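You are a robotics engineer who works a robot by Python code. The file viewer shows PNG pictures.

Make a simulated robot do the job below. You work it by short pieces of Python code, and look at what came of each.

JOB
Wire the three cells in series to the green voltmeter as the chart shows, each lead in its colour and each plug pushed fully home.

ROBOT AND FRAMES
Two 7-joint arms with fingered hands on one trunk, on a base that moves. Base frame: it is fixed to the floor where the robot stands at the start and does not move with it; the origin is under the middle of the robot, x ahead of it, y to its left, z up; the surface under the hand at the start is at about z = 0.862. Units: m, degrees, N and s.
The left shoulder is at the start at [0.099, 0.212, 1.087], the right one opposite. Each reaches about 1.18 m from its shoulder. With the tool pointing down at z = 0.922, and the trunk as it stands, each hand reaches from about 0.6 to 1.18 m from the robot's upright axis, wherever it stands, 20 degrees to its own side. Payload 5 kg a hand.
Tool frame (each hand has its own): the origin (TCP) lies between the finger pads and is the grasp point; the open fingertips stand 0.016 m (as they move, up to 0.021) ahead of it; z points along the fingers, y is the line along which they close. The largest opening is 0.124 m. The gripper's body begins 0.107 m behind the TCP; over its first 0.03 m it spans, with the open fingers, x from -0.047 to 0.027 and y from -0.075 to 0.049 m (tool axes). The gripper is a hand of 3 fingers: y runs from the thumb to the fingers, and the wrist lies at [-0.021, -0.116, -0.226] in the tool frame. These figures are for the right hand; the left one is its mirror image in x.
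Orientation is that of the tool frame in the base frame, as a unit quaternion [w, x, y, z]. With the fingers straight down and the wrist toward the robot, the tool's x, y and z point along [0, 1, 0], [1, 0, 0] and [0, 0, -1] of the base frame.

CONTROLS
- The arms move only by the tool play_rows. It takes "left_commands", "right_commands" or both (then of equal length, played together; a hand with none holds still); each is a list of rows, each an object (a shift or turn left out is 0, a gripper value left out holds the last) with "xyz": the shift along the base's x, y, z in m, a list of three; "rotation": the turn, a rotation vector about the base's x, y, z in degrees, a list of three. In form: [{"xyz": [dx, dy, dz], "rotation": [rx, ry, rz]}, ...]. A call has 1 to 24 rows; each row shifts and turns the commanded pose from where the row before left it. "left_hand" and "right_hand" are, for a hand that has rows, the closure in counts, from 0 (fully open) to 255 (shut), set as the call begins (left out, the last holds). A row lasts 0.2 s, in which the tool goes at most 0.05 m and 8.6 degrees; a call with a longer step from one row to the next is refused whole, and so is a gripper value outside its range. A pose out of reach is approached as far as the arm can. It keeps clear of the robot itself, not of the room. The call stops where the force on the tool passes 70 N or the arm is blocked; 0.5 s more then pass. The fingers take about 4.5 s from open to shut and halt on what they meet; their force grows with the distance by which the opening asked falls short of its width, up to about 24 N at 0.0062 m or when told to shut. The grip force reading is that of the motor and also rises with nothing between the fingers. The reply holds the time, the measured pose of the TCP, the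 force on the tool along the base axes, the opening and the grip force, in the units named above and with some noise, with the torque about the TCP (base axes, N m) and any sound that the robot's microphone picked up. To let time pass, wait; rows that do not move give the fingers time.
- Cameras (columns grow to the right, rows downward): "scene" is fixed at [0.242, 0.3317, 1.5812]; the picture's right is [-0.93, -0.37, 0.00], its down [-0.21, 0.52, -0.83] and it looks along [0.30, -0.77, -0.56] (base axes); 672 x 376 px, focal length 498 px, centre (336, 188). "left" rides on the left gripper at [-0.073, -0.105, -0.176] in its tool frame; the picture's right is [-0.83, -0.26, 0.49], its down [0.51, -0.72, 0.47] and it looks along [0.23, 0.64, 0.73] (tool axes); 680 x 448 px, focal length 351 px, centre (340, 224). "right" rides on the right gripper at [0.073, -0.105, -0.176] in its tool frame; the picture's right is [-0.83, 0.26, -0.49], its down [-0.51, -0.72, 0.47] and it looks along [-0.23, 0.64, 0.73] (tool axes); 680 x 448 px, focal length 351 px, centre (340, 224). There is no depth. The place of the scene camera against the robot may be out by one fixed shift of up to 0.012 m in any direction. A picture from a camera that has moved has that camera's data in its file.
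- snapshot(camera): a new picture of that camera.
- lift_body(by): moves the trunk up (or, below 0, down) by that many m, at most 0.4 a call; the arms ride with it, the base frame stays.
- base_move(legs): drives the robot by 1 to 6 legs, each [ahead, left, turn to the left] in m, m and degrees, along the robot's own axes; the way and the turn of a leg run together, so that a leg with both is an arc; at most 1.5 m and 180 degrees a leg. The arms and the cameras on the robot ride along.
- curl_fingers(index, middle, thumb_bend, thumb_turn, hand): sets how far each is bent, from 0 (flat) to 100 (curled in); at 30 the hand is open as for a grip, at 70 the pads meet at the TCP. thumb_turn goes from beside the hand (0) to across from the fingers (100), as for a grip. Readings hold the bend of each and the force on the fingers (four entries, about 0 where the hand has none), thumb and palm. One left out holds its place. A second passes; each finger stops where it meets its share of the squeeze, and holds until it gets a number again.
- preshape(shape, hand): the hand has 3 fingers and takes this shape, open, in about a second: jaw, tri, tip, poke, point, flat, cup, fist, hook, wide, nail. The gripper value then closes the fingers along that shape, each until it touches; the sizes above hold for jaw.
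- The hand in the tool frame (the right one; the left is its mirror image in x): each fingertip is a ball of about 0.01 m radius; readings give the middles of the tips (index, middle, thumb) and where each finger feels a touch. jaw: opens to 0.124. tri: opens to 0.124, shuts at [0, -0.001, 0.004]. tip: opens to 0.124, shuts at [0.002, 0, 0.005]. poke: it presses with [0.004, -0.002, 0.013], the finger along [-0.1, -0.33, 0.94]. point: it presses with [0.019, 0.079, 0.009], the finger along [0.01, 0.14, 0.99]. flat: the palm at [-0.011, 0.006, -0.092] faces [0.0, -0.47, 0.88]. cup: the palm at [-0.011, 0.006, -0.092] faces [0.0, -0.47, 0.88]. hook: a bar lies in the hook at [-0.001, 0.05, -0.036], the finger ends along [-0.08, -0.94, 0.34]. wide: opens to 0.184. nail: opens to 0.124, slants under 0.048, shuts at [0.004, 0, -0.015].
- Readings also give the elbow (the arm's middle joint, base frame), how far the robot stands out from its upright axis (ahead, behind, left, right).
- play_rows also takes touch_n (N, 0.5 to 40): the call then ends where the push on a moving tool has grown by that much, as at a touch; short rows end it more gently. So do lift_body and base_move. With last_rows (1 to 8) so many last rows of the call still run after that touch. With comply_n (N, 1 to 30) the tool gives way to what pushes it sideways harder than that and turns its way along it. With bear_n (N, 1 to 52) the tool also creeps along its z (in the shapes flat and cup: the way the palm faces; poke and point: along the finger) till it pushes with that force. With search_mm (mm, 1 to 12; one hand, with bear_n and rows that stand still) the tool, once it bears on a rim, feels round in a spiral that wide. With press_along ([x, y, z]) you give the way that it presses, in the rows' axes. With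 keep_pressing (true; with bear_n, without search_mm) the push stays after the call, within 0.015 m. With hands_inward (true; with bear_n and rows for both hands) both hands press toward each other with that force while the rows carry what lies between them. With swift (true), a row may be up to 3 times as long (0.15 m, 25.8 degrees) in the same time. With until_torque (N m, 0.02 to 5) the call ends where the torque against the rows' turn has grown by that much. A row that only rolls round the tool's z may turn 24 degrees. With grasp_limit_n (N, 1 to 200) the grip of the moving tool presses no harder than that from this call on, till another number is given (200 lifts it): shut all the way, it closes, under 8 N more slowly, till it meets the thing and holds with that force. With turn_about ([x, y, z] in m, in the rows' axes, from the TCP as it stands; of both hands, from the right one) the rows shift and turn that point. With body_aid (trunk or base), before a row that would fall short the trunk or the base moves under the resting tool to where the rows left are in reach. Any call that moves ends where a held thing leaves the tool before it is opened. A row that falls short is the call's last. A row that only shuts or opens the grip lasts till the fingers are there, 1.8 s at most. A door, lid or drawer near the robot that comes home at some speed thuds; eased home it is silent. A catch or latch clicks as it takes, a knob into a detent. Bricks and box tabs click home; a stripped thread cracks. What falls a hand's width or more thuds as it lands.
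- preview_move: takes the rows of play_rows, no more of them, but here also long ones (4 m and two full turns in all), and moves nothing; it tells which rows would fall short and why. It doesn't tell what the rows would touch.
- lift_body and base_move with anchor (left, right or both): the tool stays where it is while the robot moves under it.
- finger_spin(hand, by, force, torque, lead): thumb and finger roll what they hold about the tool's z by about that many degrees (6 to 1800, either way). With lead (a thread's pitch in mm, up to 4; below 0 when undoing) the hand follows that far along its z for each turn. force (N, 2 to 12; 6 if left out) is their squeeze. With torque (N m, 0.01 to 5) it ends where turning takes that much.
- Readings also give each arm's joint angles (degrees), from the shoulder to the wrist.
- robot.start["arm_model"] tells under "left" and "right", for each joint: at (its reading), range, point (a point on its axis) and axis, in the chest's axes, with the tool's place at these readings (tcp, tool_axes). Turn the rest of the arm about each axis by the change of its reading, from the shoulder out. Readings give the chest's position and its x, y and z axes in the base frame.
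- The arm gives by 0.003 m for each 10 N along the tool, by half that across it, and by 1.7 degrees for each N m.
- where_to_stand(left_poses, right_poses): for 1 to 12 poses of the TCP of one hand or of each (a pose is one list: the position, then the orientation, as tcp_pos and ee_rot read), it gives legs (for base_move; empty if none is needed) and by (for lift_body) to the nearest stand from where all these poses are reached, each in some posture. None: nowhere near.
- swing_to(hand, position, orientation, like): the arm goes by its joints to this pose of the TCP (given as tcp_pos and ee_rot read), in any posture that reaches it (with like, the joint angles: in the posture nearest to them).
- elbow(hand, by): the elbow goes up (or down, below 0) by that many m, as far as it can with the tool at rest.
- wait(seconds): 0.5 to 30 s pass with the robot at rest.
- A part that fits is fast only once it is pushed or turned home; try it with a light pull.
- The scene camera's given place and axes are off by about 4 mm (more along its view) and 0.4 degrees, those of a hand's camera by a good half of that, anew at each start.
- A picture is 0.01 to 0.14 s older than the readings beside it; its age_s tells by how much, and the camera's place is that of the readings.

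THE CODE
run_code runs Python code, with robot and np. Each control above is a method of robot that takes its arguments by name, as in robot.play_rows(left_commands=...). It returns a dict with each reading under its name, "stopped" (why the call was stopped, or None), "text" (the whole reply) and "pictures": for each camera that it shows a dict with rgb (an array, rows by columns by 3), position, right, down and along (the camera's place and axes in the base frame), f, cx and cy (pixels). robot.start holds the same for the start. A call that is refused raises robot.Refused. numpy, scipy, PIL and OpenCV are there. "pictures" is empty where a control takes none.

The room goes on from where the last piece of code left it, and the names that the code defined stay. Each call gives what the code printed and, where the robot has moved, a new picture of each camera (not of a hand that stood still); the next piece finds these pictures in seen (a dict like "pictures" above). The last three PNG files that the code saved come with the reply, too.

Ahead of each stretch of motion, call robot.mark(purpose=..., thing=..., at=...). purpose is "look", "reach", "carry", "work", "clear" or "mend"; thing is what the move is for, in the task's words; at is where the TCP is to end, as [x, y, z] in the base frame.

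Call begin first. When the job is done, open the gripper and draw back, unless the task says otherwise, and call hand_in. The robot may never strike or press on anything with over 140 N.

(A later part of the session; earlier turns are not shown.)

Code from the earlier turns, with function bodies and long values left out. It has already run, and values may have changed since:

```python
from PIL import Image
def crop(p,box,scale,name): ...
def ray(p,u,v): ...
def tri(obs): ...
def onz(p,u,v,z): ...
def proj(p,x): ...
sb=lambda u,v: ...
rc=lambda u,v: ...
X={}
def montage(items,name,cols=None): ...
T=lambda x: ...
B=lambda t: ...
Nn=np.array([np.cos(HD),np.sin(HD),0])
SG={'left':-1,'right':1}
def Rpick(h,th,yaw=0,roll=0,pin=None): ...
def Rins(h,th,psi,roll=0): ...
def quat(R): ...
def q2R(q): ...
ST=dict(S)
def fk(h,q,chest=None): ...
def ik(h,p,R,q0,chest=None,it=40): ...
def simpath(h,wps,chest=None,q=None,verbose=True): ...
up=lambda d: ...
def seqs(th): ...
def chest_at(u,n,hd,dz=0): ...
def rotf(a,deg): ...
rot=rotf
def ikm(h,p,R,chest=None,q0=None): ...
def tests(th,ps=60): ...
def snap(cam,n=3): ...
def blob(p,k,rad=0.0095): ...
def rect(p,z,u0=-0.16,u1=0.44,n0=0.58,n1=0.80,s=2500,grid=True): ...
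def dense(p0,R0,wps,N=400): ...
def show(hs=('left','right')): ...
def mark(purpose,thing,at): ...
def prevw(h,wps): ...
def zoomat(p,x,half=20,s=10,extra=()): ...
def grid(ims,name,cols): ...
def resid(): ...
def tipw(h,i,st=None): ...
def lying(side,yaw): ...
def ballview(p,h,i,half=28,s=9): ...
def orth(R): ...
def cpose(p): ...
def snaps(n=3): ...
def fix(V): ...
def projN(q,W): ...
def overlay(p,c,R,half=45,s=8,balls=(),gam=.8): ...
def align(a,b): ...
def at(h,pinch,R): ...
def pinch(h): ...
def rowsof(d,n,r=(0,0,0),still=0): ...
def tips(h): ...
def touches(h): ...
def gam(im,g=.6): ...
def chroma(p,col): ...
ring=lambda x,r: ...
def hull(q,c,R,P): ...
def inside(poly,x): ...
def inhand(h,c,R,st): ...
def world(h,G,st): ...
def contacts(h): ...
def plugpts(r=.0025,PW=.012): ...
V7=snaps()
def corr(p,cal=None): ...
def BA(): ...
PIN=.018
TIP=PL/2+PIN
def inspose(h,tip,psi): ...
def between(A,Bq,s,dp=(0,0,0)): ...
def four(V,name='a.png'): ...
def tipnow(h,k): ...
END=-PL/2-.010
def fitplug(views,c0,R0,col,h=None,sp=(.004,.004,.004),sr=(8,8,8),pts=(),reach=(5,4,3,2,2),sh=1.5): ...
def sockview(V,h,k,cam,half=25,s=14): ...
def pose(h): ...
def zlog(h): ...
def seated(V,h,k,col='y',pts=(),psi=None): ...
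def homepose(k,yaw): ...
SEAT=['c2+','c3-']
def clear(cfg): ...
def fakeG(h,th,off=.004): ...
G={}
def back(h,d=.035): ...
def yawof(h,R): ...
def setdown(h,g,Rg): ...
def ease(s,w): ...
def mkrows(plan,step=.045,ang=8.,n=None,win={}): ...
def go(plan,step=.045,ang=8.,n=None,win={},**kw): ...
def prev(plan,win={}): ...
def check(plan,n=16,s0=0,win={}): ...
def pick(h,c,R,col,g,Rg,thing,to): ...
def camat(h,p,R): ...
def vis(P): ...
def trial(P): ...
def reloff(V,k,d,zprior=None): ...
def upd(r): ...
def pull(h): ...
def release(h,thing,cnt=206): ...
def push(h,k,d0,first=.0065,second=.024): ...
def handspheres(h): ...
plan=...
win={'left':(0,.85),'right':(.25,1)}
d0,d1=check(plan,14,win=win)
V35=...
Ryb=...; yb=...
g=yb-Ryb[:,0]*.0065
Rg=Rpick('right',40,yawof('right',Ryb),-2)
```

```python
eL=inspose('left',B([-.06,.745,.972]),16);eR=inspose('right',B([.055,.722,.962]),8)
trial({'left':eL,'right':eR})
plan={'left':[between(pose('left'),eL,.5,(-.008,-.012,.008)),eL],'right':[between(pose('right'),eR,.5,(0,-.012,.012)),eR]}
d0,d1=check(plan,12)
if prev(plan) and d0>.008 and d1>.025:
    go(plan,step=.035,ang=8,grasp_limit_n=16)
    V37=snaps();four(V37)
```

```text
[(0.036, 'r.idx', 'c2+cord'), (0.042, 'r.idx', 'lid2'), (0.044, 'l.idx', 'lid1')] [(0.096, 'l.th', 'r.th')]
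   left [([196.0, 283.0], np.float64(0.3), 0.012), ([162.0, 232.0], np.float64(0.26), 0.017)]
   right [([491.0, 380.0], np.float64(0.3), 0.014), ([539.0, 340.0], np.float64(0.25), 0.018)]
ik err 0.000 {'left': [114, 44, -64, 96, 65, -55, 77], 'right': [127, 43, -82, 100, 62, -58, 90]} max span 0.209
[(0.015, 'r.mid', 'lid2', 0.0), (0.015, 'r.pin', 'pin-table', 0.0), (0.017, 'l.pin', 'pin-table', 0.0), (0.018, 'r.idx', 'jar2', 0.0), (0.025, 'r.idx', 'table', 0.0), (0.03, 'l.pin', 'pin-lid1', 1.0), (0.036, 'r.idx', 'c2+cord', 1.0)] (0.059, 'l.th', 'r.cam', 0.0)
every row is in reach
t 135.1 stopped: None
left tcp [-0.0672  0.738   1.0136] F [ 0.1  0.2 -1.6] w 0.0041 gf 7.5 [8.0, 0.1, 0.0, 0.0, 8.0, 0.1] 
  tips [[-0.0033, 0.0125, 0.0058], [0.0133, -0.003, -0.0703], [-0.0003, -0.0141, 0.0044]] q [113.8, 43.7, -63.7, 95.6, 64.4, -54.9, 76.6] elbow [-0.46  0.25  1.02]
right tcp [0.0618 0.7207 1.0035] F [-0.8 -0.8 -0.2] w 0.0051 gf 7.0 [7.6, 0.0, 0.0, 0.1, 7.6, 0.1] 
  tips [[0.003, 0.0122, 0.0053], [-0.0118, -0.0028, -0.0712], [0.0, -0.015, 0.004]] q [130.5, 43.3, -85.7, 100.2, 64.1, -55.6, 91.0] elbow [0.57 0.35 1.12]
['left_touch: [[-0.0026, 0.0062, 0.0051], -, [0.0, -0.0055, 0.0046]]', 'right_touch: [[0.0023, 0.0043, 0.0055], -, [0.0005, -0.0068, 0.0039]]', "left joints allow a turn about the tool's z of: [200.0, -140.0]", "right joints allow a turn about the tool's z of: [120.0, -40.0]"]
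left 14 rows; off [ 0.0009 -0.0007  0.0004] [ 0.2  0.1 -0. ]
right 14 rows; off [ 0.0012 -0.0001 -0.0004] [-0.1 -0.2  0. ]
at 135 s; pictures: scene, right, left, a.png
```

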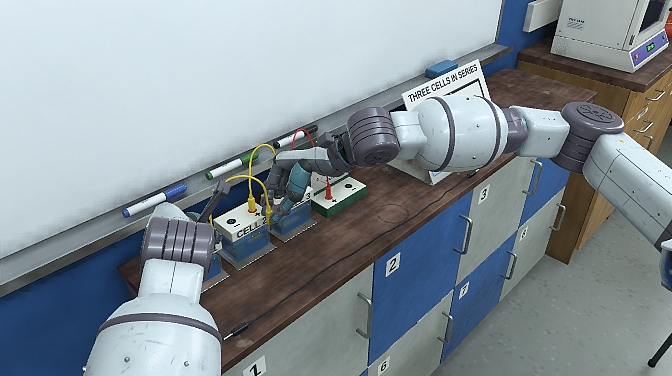

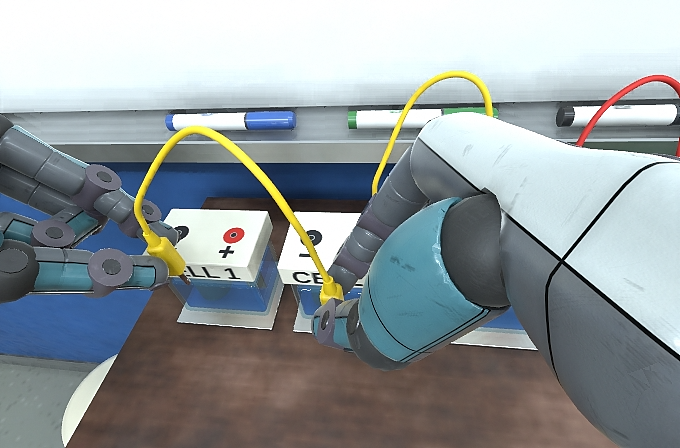

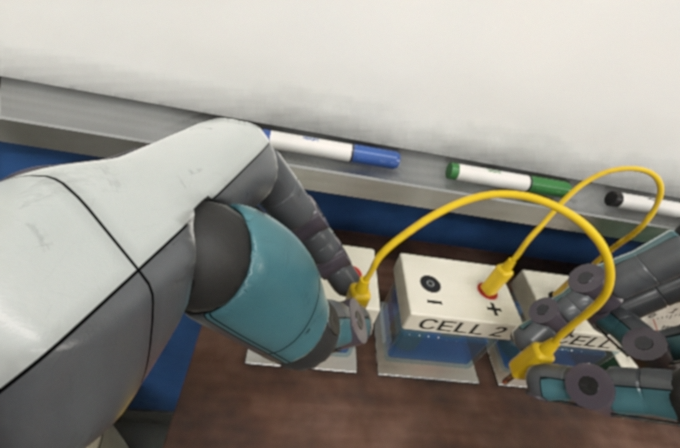

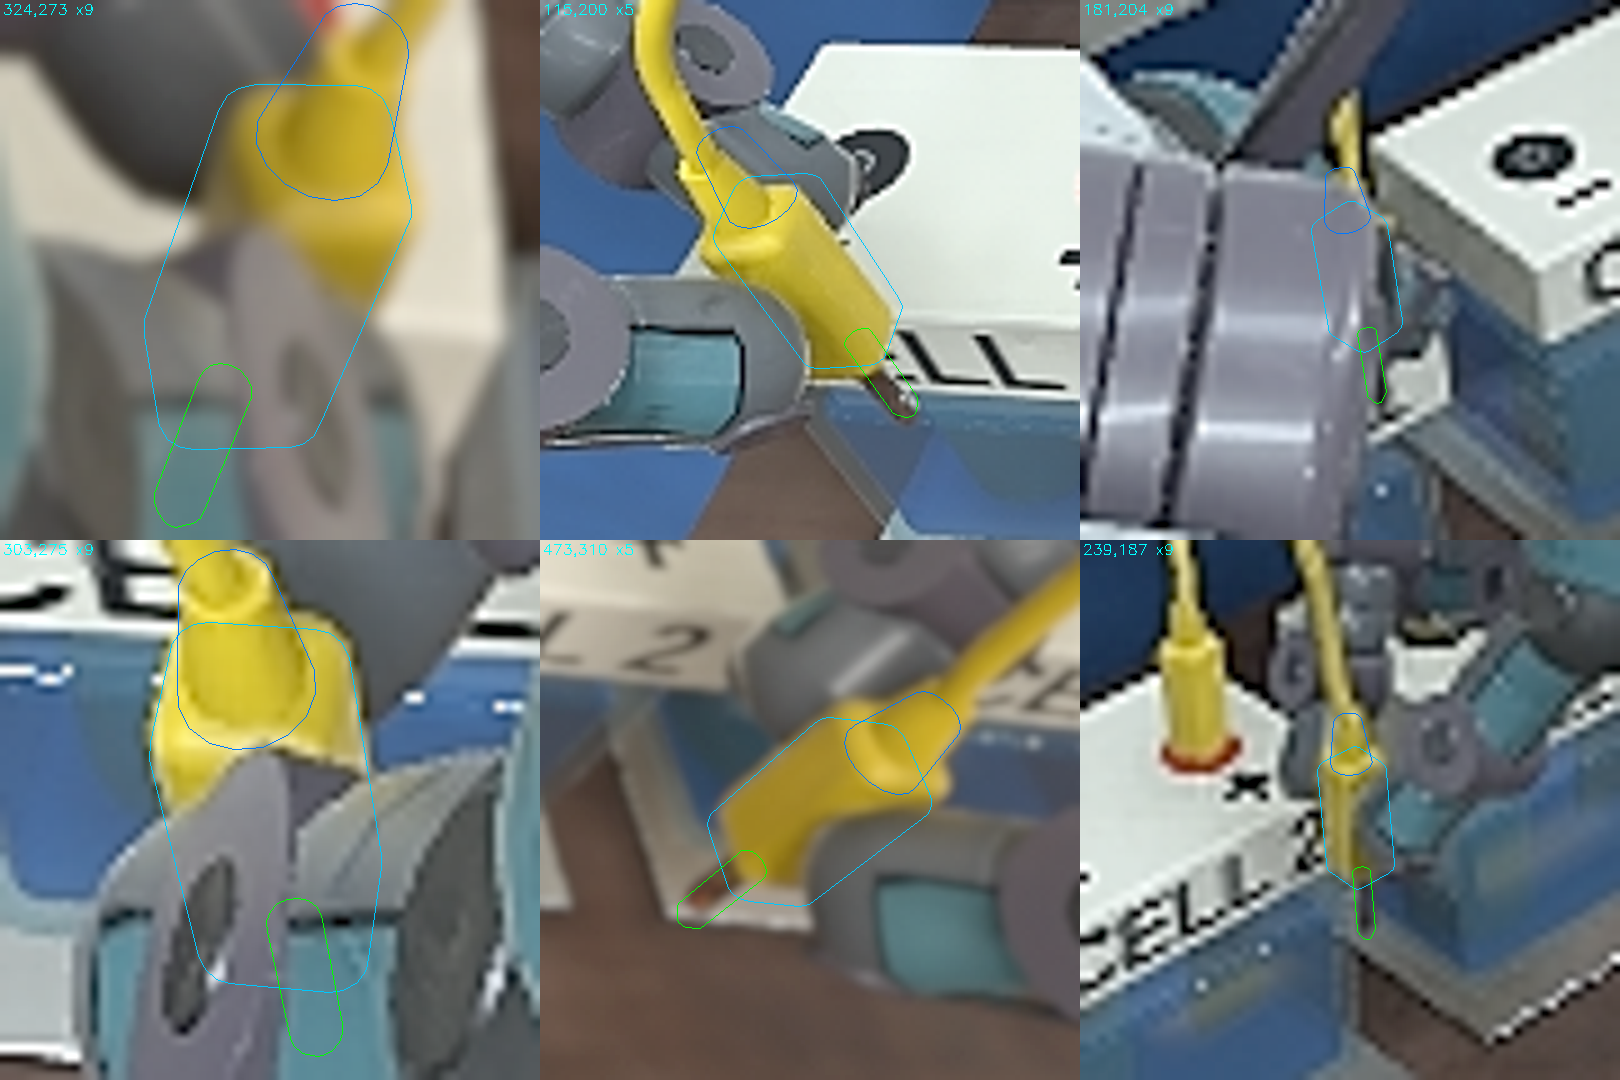

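```python
def anchored(p,k):
    d=blob(p,k)-proj(corr(p),X[k]);print('anchor',p['cam'],k,d);return dict(p,cx=p['cx']+d[0],cy=p['cy']+d[1])
pr=anchored(V37['right'],'c1+');pl=anchored(V37['left'],'c2-')
pr['occ']=[[(130,255),(156,254),(165,259),(170,268),(168,290),(130,290)]];pl['occ']=[[(525,382),(527,370),(536,364),(560,363),(560,400),(525,400)]]
V37['right']['occ']=[[(318,304),(329,296),(345,298),(345,330),(305,330)]]
G['left']=fitplug([V37['left'],pr],*G['left'],'y','left',sp=(.0015,.0015,.0015),sr=(10,5,5),sh=1,pts=[(pr,TIP,116+(913-540)/5,200+419/5),(pr,END,116+(703-540)/5,200+163/5)]);contacts('left')
G['right']=fitplug([pl,V37['right']],*G['right'],'y','right',sp=(.0015,.0015,.001),sr=(8,4,4),sh=1,pts=[(pl,TIP,473+(690-540)/5,310+(903-540)/5),(V37['right'],END,303+230/9,275+(582-540)/9)]);contacts('right')
tipnow('left','c1+');tipnow('right','c2-')
plan={'left':[inspose('left',X['c1+']+B([-.003,-.02,.012]),20),inspose('left',X['c1+']+up(.004),22)]}
d0,d1=check(plan,6)
if d0>.001:
    go(plan,step=.015,ang=4)
    V38=snaps();tipnow('left','c1+')
    grid([sockview(V38,'left','c1+','right',25,14),overlay(V38['left'],*world('left',G['left'],V38['left']['st']),40,9)],'a.png',2)
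```

```text
anchor right c1+ [-1.8361  0.1459]
anchor left c2- [ 0.2398 -1.4178]
fit: edges [22, 49] med 0.4 d [ 0.      0.0013 -0.0006] [ 1.8  3.2 -0.8] sd [0.0007 0.0006 0.0005] [4.1 0.6 0.7] shift [ 0.6 -0.6 -0.4  1.1] pts [-1.   0.4 -0.9  0.5]
 contact in plug frame [-0.007  -0.004   0.0047]
 contact in plug frame [-0.0053  0.0079  0.0051]
 axis in tool [ 0.643  -0.0291  0.7654] centre [-0.0013  0.0013  0.0129]
fit: edges [48, 23] med 0.24 d [-0.002   0.      0.0003] [-1.3  1.2  0.3] sd [0.0007 0.0005 0.0004] [2.9 0.7 0.5] shift [ 0.7 -0.4 -0.4  0.2] pts [0.5 0.  0.3 0.3]
 contact in plug frame [-0.0041  0.0034  0.0006]
 contact in plug frame [-0.0043 -0.0079  0.0013]
 axis in tool [-0.5741 -0.0079  0.8187] centre [-0.      0.0008  0.0089]
left tip - socket [-0.0078 -0.0624  0.0153] axis [ 0.0533  0.0238 -0.9983]
right tip - socket [ 0.0343 -0.0845  0.0064] axis [-0.017   0.0041 -0.9998]
ik err 0.000 {'left': [116, 37, -66, 86, 58, -58, 80], 'right': [130, 43, -84, 100, 63, -56, 91]} max span 0.143
[(0.002, 'l.pin', 'pin-lid1', 1.0), (0.021, 'l.pin', 'pin-jar1', 1.0), (0.03, 'l.th', 'lid1', 1.0), (0.035, 'l.idx', 'tray', 1.0), (0.036, 'r.idx', 'c2+cord', 0.0), (0.042, 'r.idx', 'lid2', 0.0), (0.046, 'r.idx', 'c2+plug', 0.0)] (0.092, 'l.th', 'r.idx', 0.67)
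t 136.6 stopped: None
left tcp [-0.0582  0.802   1.0038] F [0.6 0.  0.1] w 0.0047 gf 7.6 [8.1, 0.1, 0.0, 0.0, 8.1, 0.0] 
  tips [[-0.0033, 0.0138, 0.0059], [0.0133, -0.003, -0.0703], [-0.0001, -0.0131, 0.0038]] q [116.4, 36.4, -66.2, 85.8, 59.1, -58.1, 79.1] elbow [-0.41  0.29  1.03]
['left_touch: [[-0.0024, 0.0074, 0.0046], -, [-0.0003, -0.0054, 0.0034]]', 'right_touch: [[0.0019, 0.0055, 0.0047], -, [0.0013, -0.0067, 0.0044]]', "left joints allow a turn about the tool's z of: [140.0, -120.0]"]
left 6 rows; off [-0.0017  0.0005  0.0004] [-0.3 -0.1 -0.4]
left tip - socket [-0.0016  0.0002  0.0044] axis [ 0.0012 -0.006  -1.    ]
at 137 s; pictures: scene, left, a.png
```

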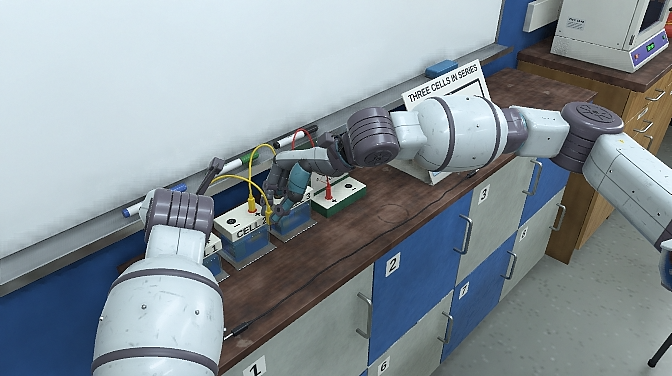

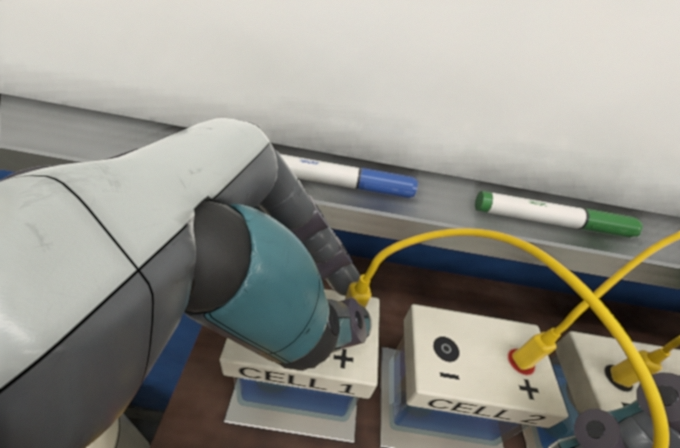

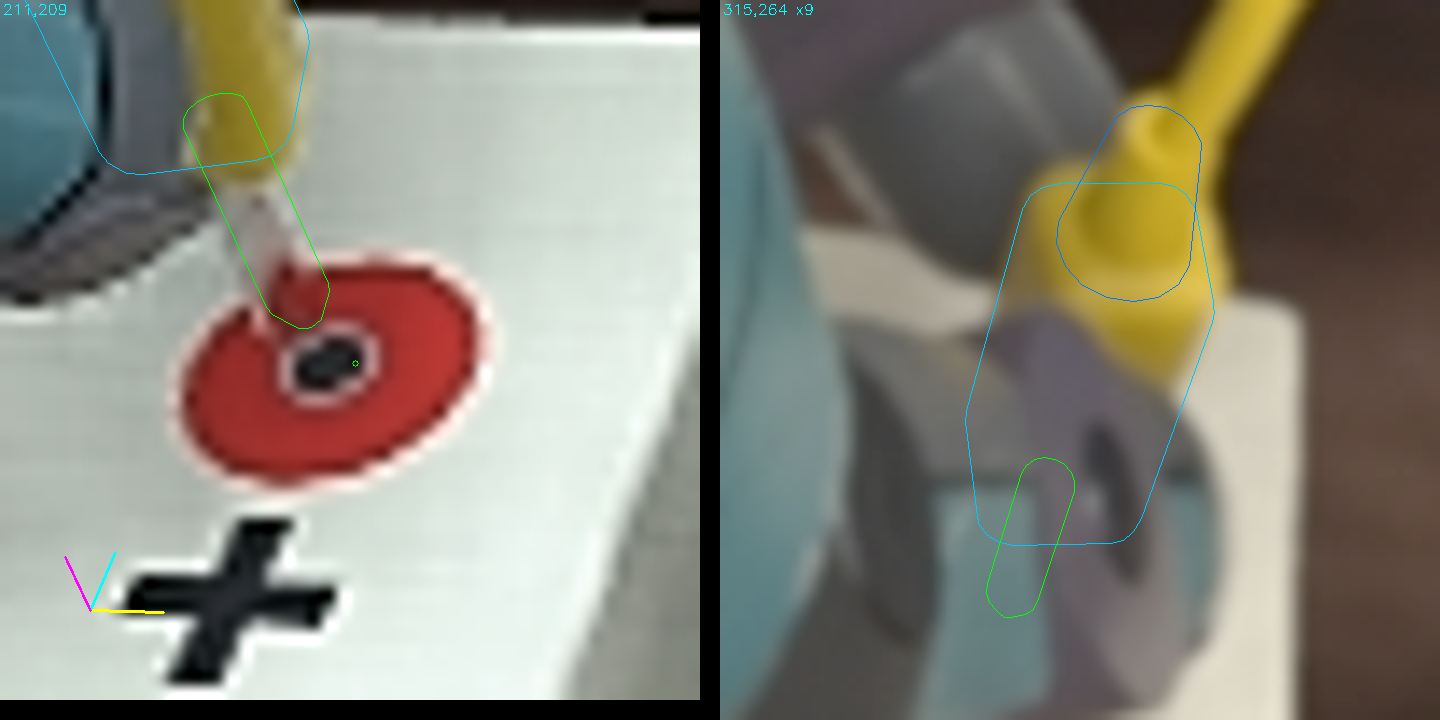

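```python
def push(h,k,d0,first=.0065,second=.024):
    upd(robot.play_rows(**{h+'_commands':rowsof(B([d0[0],d0[1],-.001]),1)+rowsof(up(-first+.001),3,still=2)}));zlog(h);tipnow(h,k)
    if ST[h+'_mean force'][2]<3.2:
        upd(robot.play_rows(**{h+'_commands':rowsof(up(-second),8,still=2),h+'_hand':255},grasp_limit_n=200));zlog(h);tipnow(h,k)
mark('work','yellow plug into cell 1 plus',inspose('left',X['c1+']-up(PIN),22)[0])
push('left','c1+',(.0009,.0006),.009,.025)
V39=snaps()
grid([overlay(V39[c],*homepose('c1+',22),40,9) for c in SG],'a.png',2)
```

```text
z 0.9950 [-0.0556  0.8021] F [ 0.2 -0.   1.4] [8.3, 0.1, 0.0, 0.1, 8.5, 0.1] [[-0.0016, 0.007, 0.0048], None, [0.0009, -0.0044, 0.0039]] None []
left tip - socket [ 0.0013  0.0005 -0.0041] axis [ 0.0017 -0.0045 -1.    ]
 z 0.9791 [-0.0579  0.8009] F [-2.2 -0.8 15. ] [27.4, 0.1, 0.0, 0.0, 27.6, 0.1] [[-0.0048, 0.0079, 0.0055], None, [-0.0023, -0.0037, 0.0043]] None ['heard: snap']
left tip - socket [-0.0008 -0.0004 -0.02  ] axis [ 0.0059  0.0038 -1.    ]
at 140 s; pictures: scene, left, a.png
```

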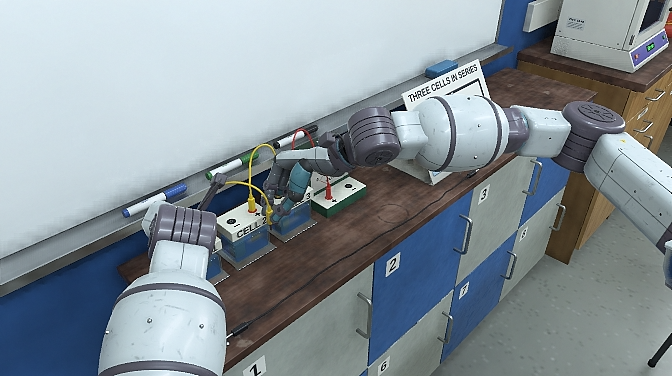

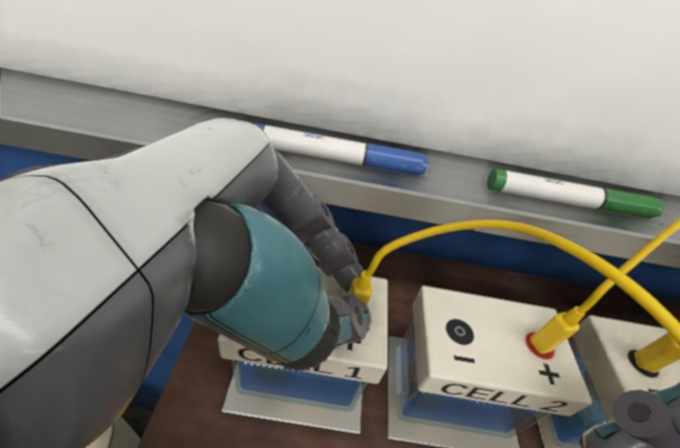

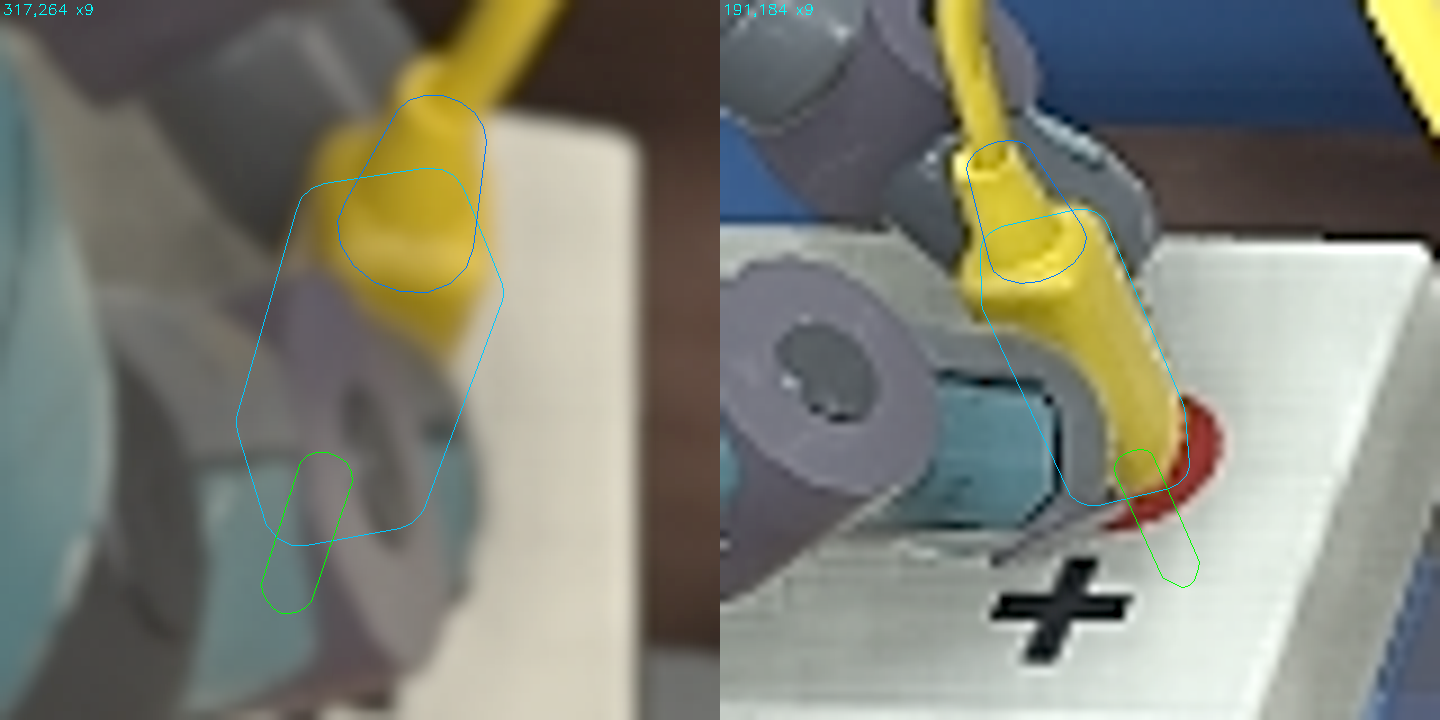

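```python
pull('left');release('left','yellow plug in cell 1 plus',208);SEAT.append('c1+')
eR=inspose('right',X['c2-']+up(.004),68);eL=at('left',B([-.125,.70,.975]),Rins('left',55,5))
trial({'left':eL,'right':eR})
bL=back('left',.04)
plan={'left':[bL,between(bL,eL,.5,(-.008,-.01,.018)),eL],'right':[inspose('right',X['c2-']+B([.002,-.04,.012]),55),eR]}
win={'left':(0,.8),'right':(.3,1)}
d0,d1=check(plan,14,.08,win)
if prev(plan,win) and d0>0.001 and d1>.025:
    mark('carry','yellow plug to cell 2 minus',eR[0])
    go(plan,step=.03,win=win)
    V40=snaps();tipnow('right','c2-')
    grid([sockview(V40,'right','c2-','left',25,14),sockview(V40,'right','c2-','scene',20,18),overlay(V40['right'],*world('right',G['right'],V40['right']['st']),40,9),overlay(V40['left'],*world('right',G['right'],V40['right']['st']),40,9)],'a.png',2)
```

```text
z 0.9814 [-0.0554  0.8024] F [-1.3 -2.  -2.7] [24.7, 0.0, 0.0, 0.1, 25.7, 0.0] [[-0.0019, 0.0072, 0.0051], None, [-0.0011, -0.0043, 0.0039]] None []
t 143.4 stopped: None
left tcp [-0.0566  0.8011  0.9831] F [-0.1 -0.1 -0.1] w 0.0224 gf 0.0 [0.0, 0.1, 0.0, 0.0, 0.0, 0.1] 
  tips [[-0.0023, 0.0202, 0.0052], [0.0124, -0.0038, -0.0585], [0.0003, -0.0214, 0.0043]] q [114.9, 36.5, -66.6, 86.1, 57.7, -56.7, 79.7] elbow [-0.41  0.29  1.02]
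['left_mean force: [-0.34, 0.71, -0.93]', 'right_mean force: [-0.08, -0.13, -0.15]', 'right_touch: [[0.0017, 0.0052, 0.0052], -, [0.0008, -0.0067, 0.0043]]', "left joints allow a turn about the tool's z of: [140.0, -130.0]"]
[(-0.003, 'r.idx', 'c2+cord'), (0.018, 'r.idx', 'c2+plug'), (0.028, 'r.th', 'lid2')] [(0.051, 'l.cam', 'r.wrist')]
   right [([491.0, 194.0], np.float64(0.34), 0.009), ([520.0, 139.0], np.float64(0.31), -0.003)]
ik err 0.000 {'left': [113, 50, -64, 97, 74, -58, 61], 'right': [132, 17, -88, 80, 45, -100, 142]} max span 0.184
[(-0.003, 'r.idx', 'c2+cord', 1.0), (0.002, 'r.pin', 'pin-lid2', 1.0), (0.005, 'l.idx', 'c1+plug', 0.08), (0.011, 'l.idx', 'c1+cord', 0.08), (0.018, 'r.idx', 'c2+plug', 1.0), (0.021, 'l.th', 'lid1', 0.08), (0.021, 'r.pin', 'pin-jar2', 1.0)] (0.051, 'l.cam', 'r.wrist', 1.0)
every row is in reach
at 143 s; pictures: scene, left
```

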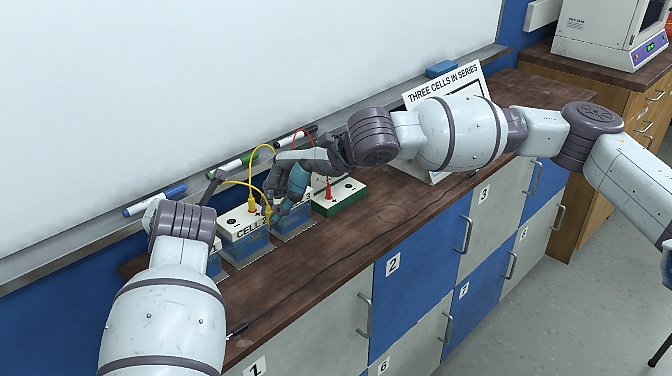

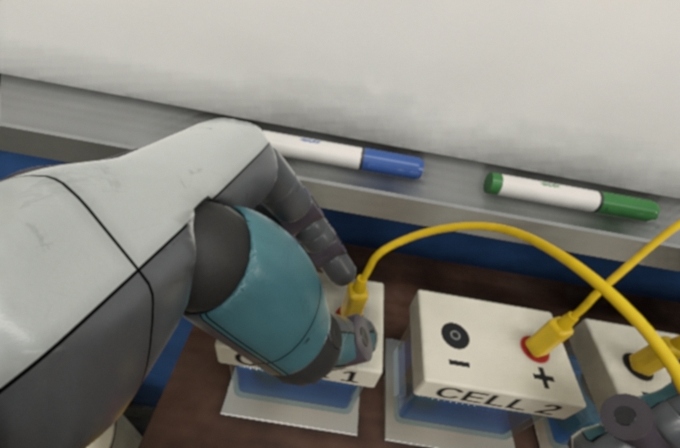

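```python
PS=74
eR=inspose('right',X['c2-']+up(.004),PS);eL=at('left',B([-.135,.70,.972]),Rins('left',55,3))
trial({'left':eL,'right':eR});trial({'left':eL,'right':inspose('right',X['c2-']-up(.02),PS)})
plan={'left':[bL,between(bL,eL,.5,(-.008,-.01,.018)),eL],'right':[inspose('right',X['c2-']+B([.0,-.04,.012]),60),eR]}
d0,d1=check(plan,14,.08,win)
if prev(plan,win) and d0>-0.0015 and d1>.025:
    mark('carry','yellow plug to cell 2 minus',eR[0])
    go(plan,step=.03,win=win)
    V40=snaps();tipnow('right','c2-')
    grid([sockview(V40,'right','c2-','left',25,14),sockview(V40,'right','c2-','scene',20,18),overlay(V40['right'],*world('right',G['right'],V40['right']['st']),40,9),overlay(V40['left'],*world('right',G['right'],V40['right']['st']),40,9)],'a.png',2)
```

```text
[(0.001, 'r.idx', 'c2+cord'), (0.017, 'r.idx', 'c2+plug'), (0.028, 'r.th', 'lid2')] [(0.048, 'l.cam', 'r.wrist')]
   right [([496.0, 187.0], np.float64(0.35), 0.01), ([526.0, 132.0], np.float64(0.32), -0.006)]
[(0.001, 'r.idx', 'c2+cord'), (0.004, 'r.idx', 'c2+plug'), (0.004, 'r.th', 'lid2')] [(0.049, 'l.cam', 'r.wrist')]
   right [([486.0, 206.0], np.float64(0.36), 0.009), ([513.0, 157.0], np.float64(0.33), -0.004)]
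ik err 0.000 {'left': [112, 50, -64, 95, 77, -58, 57], 'right': [132, 15, -89, 77, 46, -104, 146]} max span 0.192
[(0.001, 'r.idx', 'c2+cord', 1.0), (0.002, 'r.pin', 'pin-lid2', 1.0), (0.006, 'l.idx', 'c1+plug', 0.08), (0.011, 'l.idx', 'c1+cord', 0.08), (0.017, 'r.idx', 'c2+plug', 1.0), (0.021, 'l.th', 'lid1', 0.08), (0.021, 'r.pin', 'pin-jar2', 1.0)] (0.048, 'l.cam', 'r.wrist', 1.0)
every row is in reach
t 147.1 stopped: None
left tcp [-0.1399  0.7013  0.9752] F [ 0.2 -0.1 -0.6] w 0.0224 gf 0.2 [0.1, 0.0, 0.0, 0.0, 0.1, 0.1] 
  tips [[-0.0023, 0.0202, 0.0052], [0.0127, -0.0038, -0.0574], [0.0003, -0.0214, 0.0043]] q [113.1, 50.3, -64.3, 95.4, 76.4, -57.4, 57.7] elbow [-0.5   0.2   1.03]
right tcp [0.0225 0.8004 1.0035] F [-0.3 -0.6  0.1] w 0.0058 gf 7.0 [12.9, 0.0, 0.0, 0.1, 12.8, 0.0] 
  tips [[0.003, 0.0122, 0.0053], [-0.0118, -0.0028, -0.0712], [-0.0003, -0.0134, 0.0026]] q [133.3, 14.8, -90.4, 76.9, 47.3, -103.0, 146.3] elbow [0.34 0.43 1.15]
['right_touch: [[0.0017, 0.0061, 0.0044], -, [0.0002, -0.0061, 0.0044]]', "left joints allow a turn about the tool's z of: [150.0, -160.0]", "right joints allow a turn about the tool's z of: [40.0, -360.0]"]
left 16 rows; off [ 0.      0.0015 -0.0007] [ 0.1 -0.1  0.5]
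right 16 rows; off [ 0.     -0.0011  0.0022] [ 0.1 -0.   0. ]
right tip - socket [ 0.     -0.0011  0.0062] axis [ 0.0003  0.0021 -1.    ]
at 147 s; pictures: scene, right, left, a.png
```

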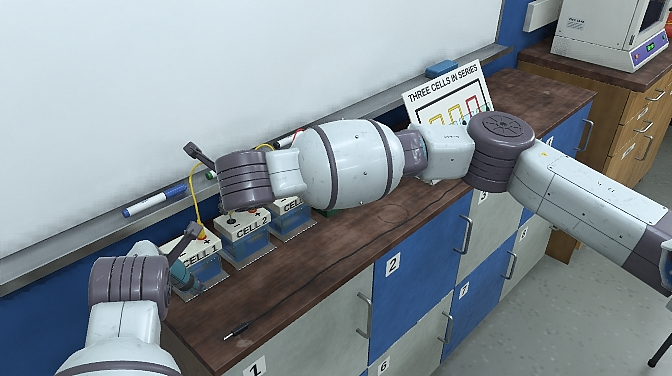

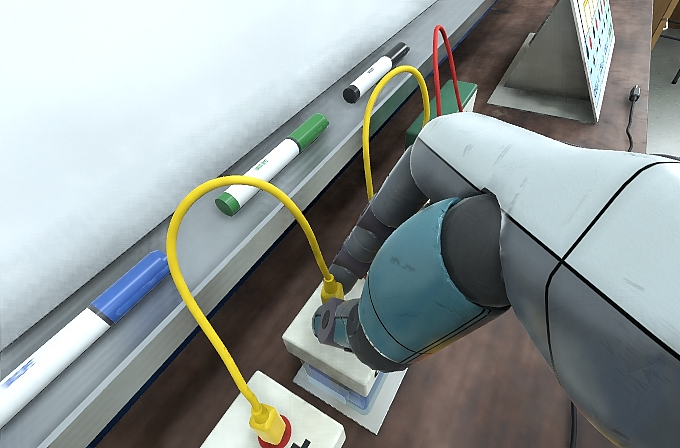

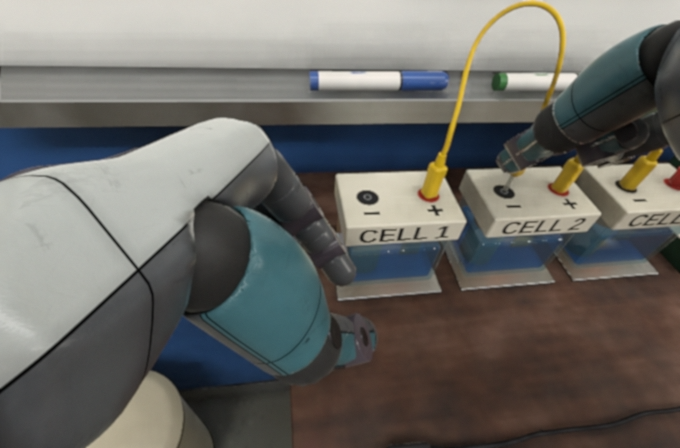

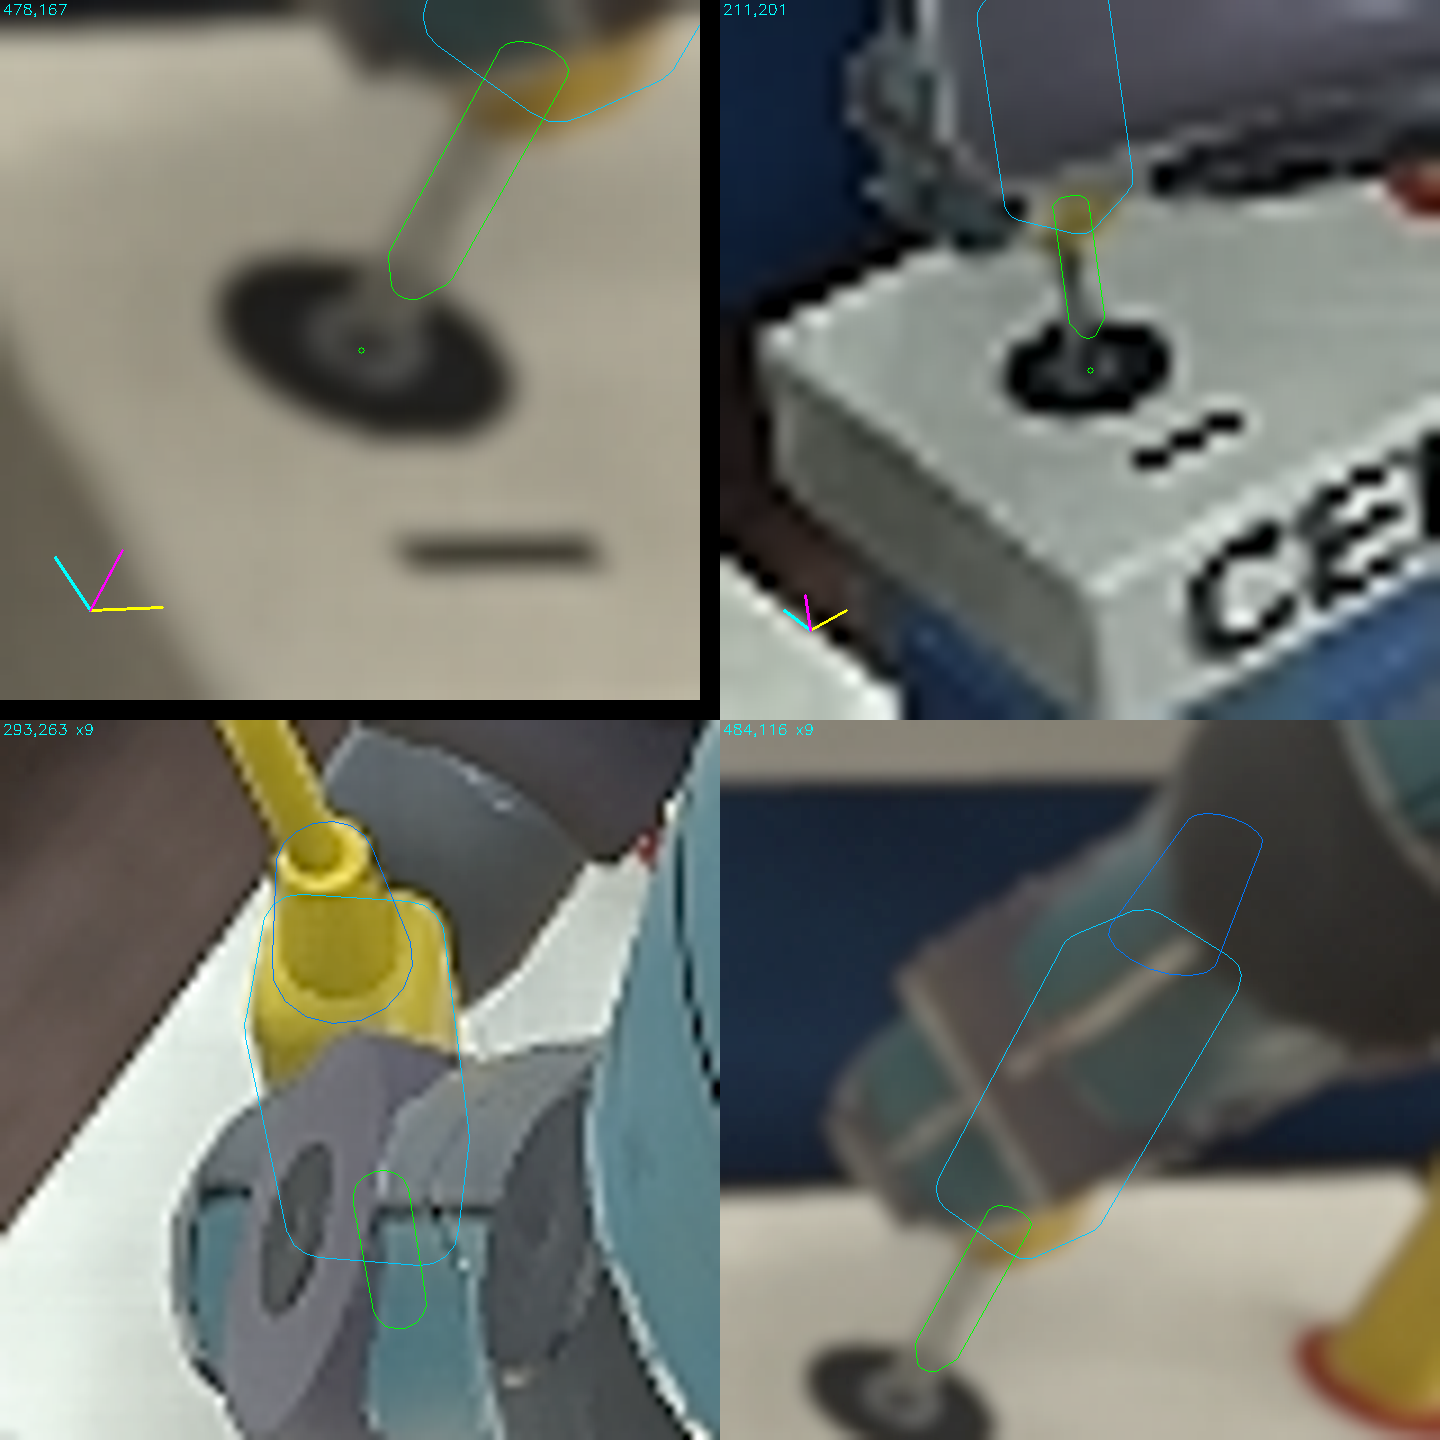

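```python
mark('work','yellow plug into cell 2 minus',inspose('right',X['c2-']-up(PIN),PS)[0])
push('right','c2-',(0,.0007),.0092,.025)
V41=snaps()
grid([overlay(V41[c],*homepose('c2-',-PS),60,6) for c in SG],'a.png',2)
```

```text
z 0.9934 [0.0227 0.8007] F [0.4 0.1 1.8] [12.2, 0.0, 0.1, 0.1, 11.9, 0.1] [[0.0035, 0.0063, 0.005], None, [0.0014, -0.0056, 0.0037]] None []
right tip - socket [ 0.0007 -0.0006 -0.004 ] axis [ 0.0029  0.0034 -1.    ]
 z 0.9790 [0.023  0.7998] F [ 1.9  0.2 18.8] [27.7, 0.1, 0.0, 0.1, 25.6, 0.1] [[0.0035, 0.0054, 0.005], None, [0.0025, -0.0061, 0.0043]] None ['heard: snap']
right tip - socket [ 0.0008 -0.0011 -0.0184] axis [-0.0012  0.0143 -0.9999]
at 151 s; pictures: scene, right, a.png
```

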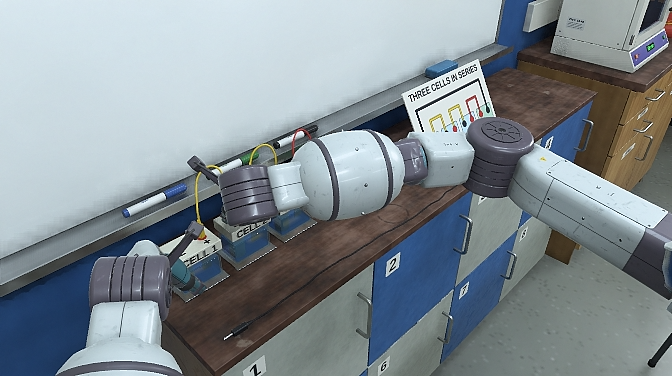

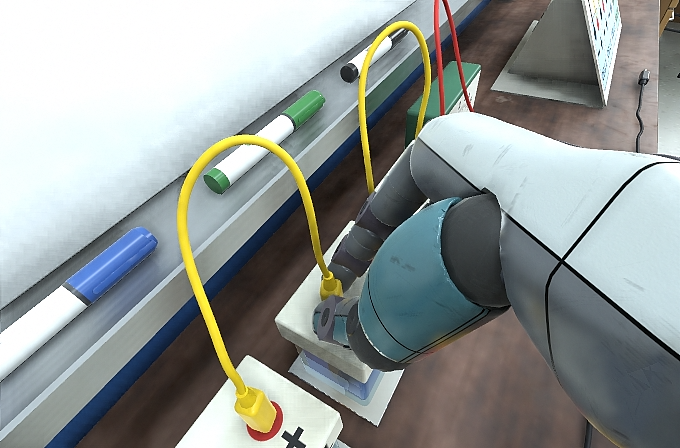

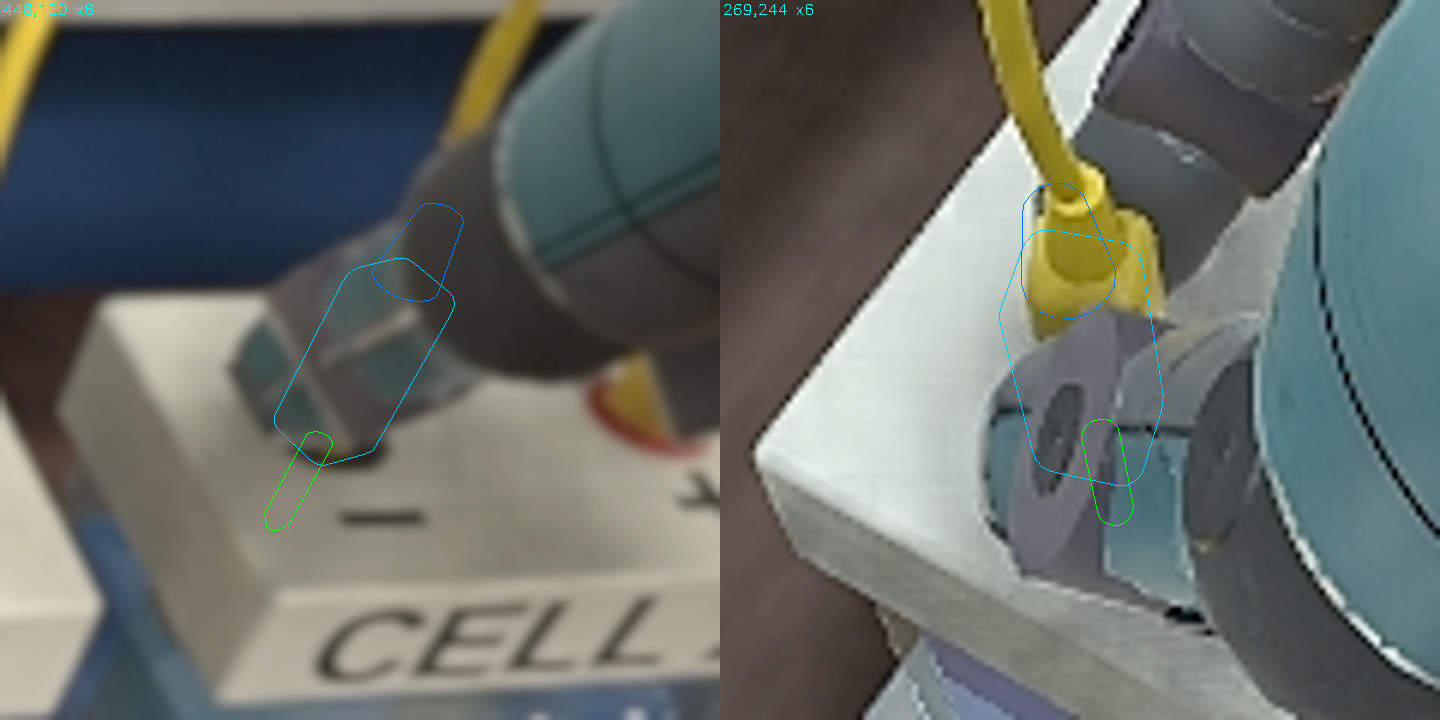

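```python
pull('right');release('right','yellow plug in cell 2 minus',214);SEAT.append('c2-')
Rka=lying('left',-2);ka=X['ka tip']-Rka[:,0]*TIP
grid([overlay(V7['left'],ka,Rka,60,6,gam=.55),overlay(V35['left'],ka,Rka,60,6,gam=.55)],'a.png',2);print(T(ka))
Image.fromarray(np.vstack([gam(rect(p,.8682,-.15,-.03,.605,.665,10000)) for p in(V7['left'],V35['left'])])).save('b.png')
eL=inspose('left',X['c1-']+up(.004),20) if G.get('left') else None
G['left']=fakeG('left',47);eL=inspose('left',X['c1-']+up(.004),20)
for p_,th,ps in(((.06,.69,.99),55,8),((.10,.68,.98),55,0),((.14,.67,.99),60,0)):trial({'left':eL,'right':at('right',B(p_),Rins('right',th,ps))})
G['left']=None
```

```text
z 0.9814 [0.0217 0.8019] F [ 0.9 -1.6 -6.3] [22.0, 0.0, 0.0, 0.0, 22.2, 0.1] [[0.0031, 0.006, 0.005], None, [0.001, -0.0059, 0.0036]] None []
t 154.7 stopped: None
right tcp [0.0222 0.8017 0.9825] F [-0.1  0.4  0.5] w 0.0215 gf 0.0 [0.0, 0.1, 0.0, 0.0, 0.1, 0.0] 
  tips [[0.0022, 0.02, 0.0051], [-0.0134, -0.0034, -0.059], [0.0001, -0.0211, 0.0027]] q [132.0, 14.9, -90.8, 77.3, 46.3, -102.5, 147.3] elbow [0.35 0.43 1.14]
['left_mean force: [0.06, 0.02, 0.05]', 'right_mean force: [-0.28, -0.11, -1.07]', "right joints allow a turn about the tool's z of: [40.0, -360.0]"]
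[-0.0953  0.636   0.8684]
[(0.027, 'l.th', 'lid1'), (0.031, 'l.idx', 'tray'), (0.039, 'l.th', 'c1+plug')] [(0.16, 'l.th', 'r.idx')]
   left [([174.0, 205.0], np.float64(0.37), 0.011), ([144.0, 154.0], np.float64(0.33), 0.019)]
[(0.027, 'l.th', 'lid1'), (0.031, 'l.idx', 'tray'), (0.039, 'l.th', 'c1+plug')] [(0.198, 'l.th', 'r.idx')]
   left [([164.0, 172.0], np.float64(0.39), 0.015), ([134.0, 120.0], np.float64(0.37), 0.019)]
[(0.027, 'l.th', 'lid1'), (0.031, 'l.idx', 'tray'), (0.039, 'l.th', 'c1+plug')] [(0.239, 'l.th', 'r.idx')]
   left [([127.0, 154.0], np.float64(0.42), 0.016), ([99.0, 101.0], np.float64(0.39), 0.019)]
at 155 s; pictures: scene, right, a.png, b.png
```

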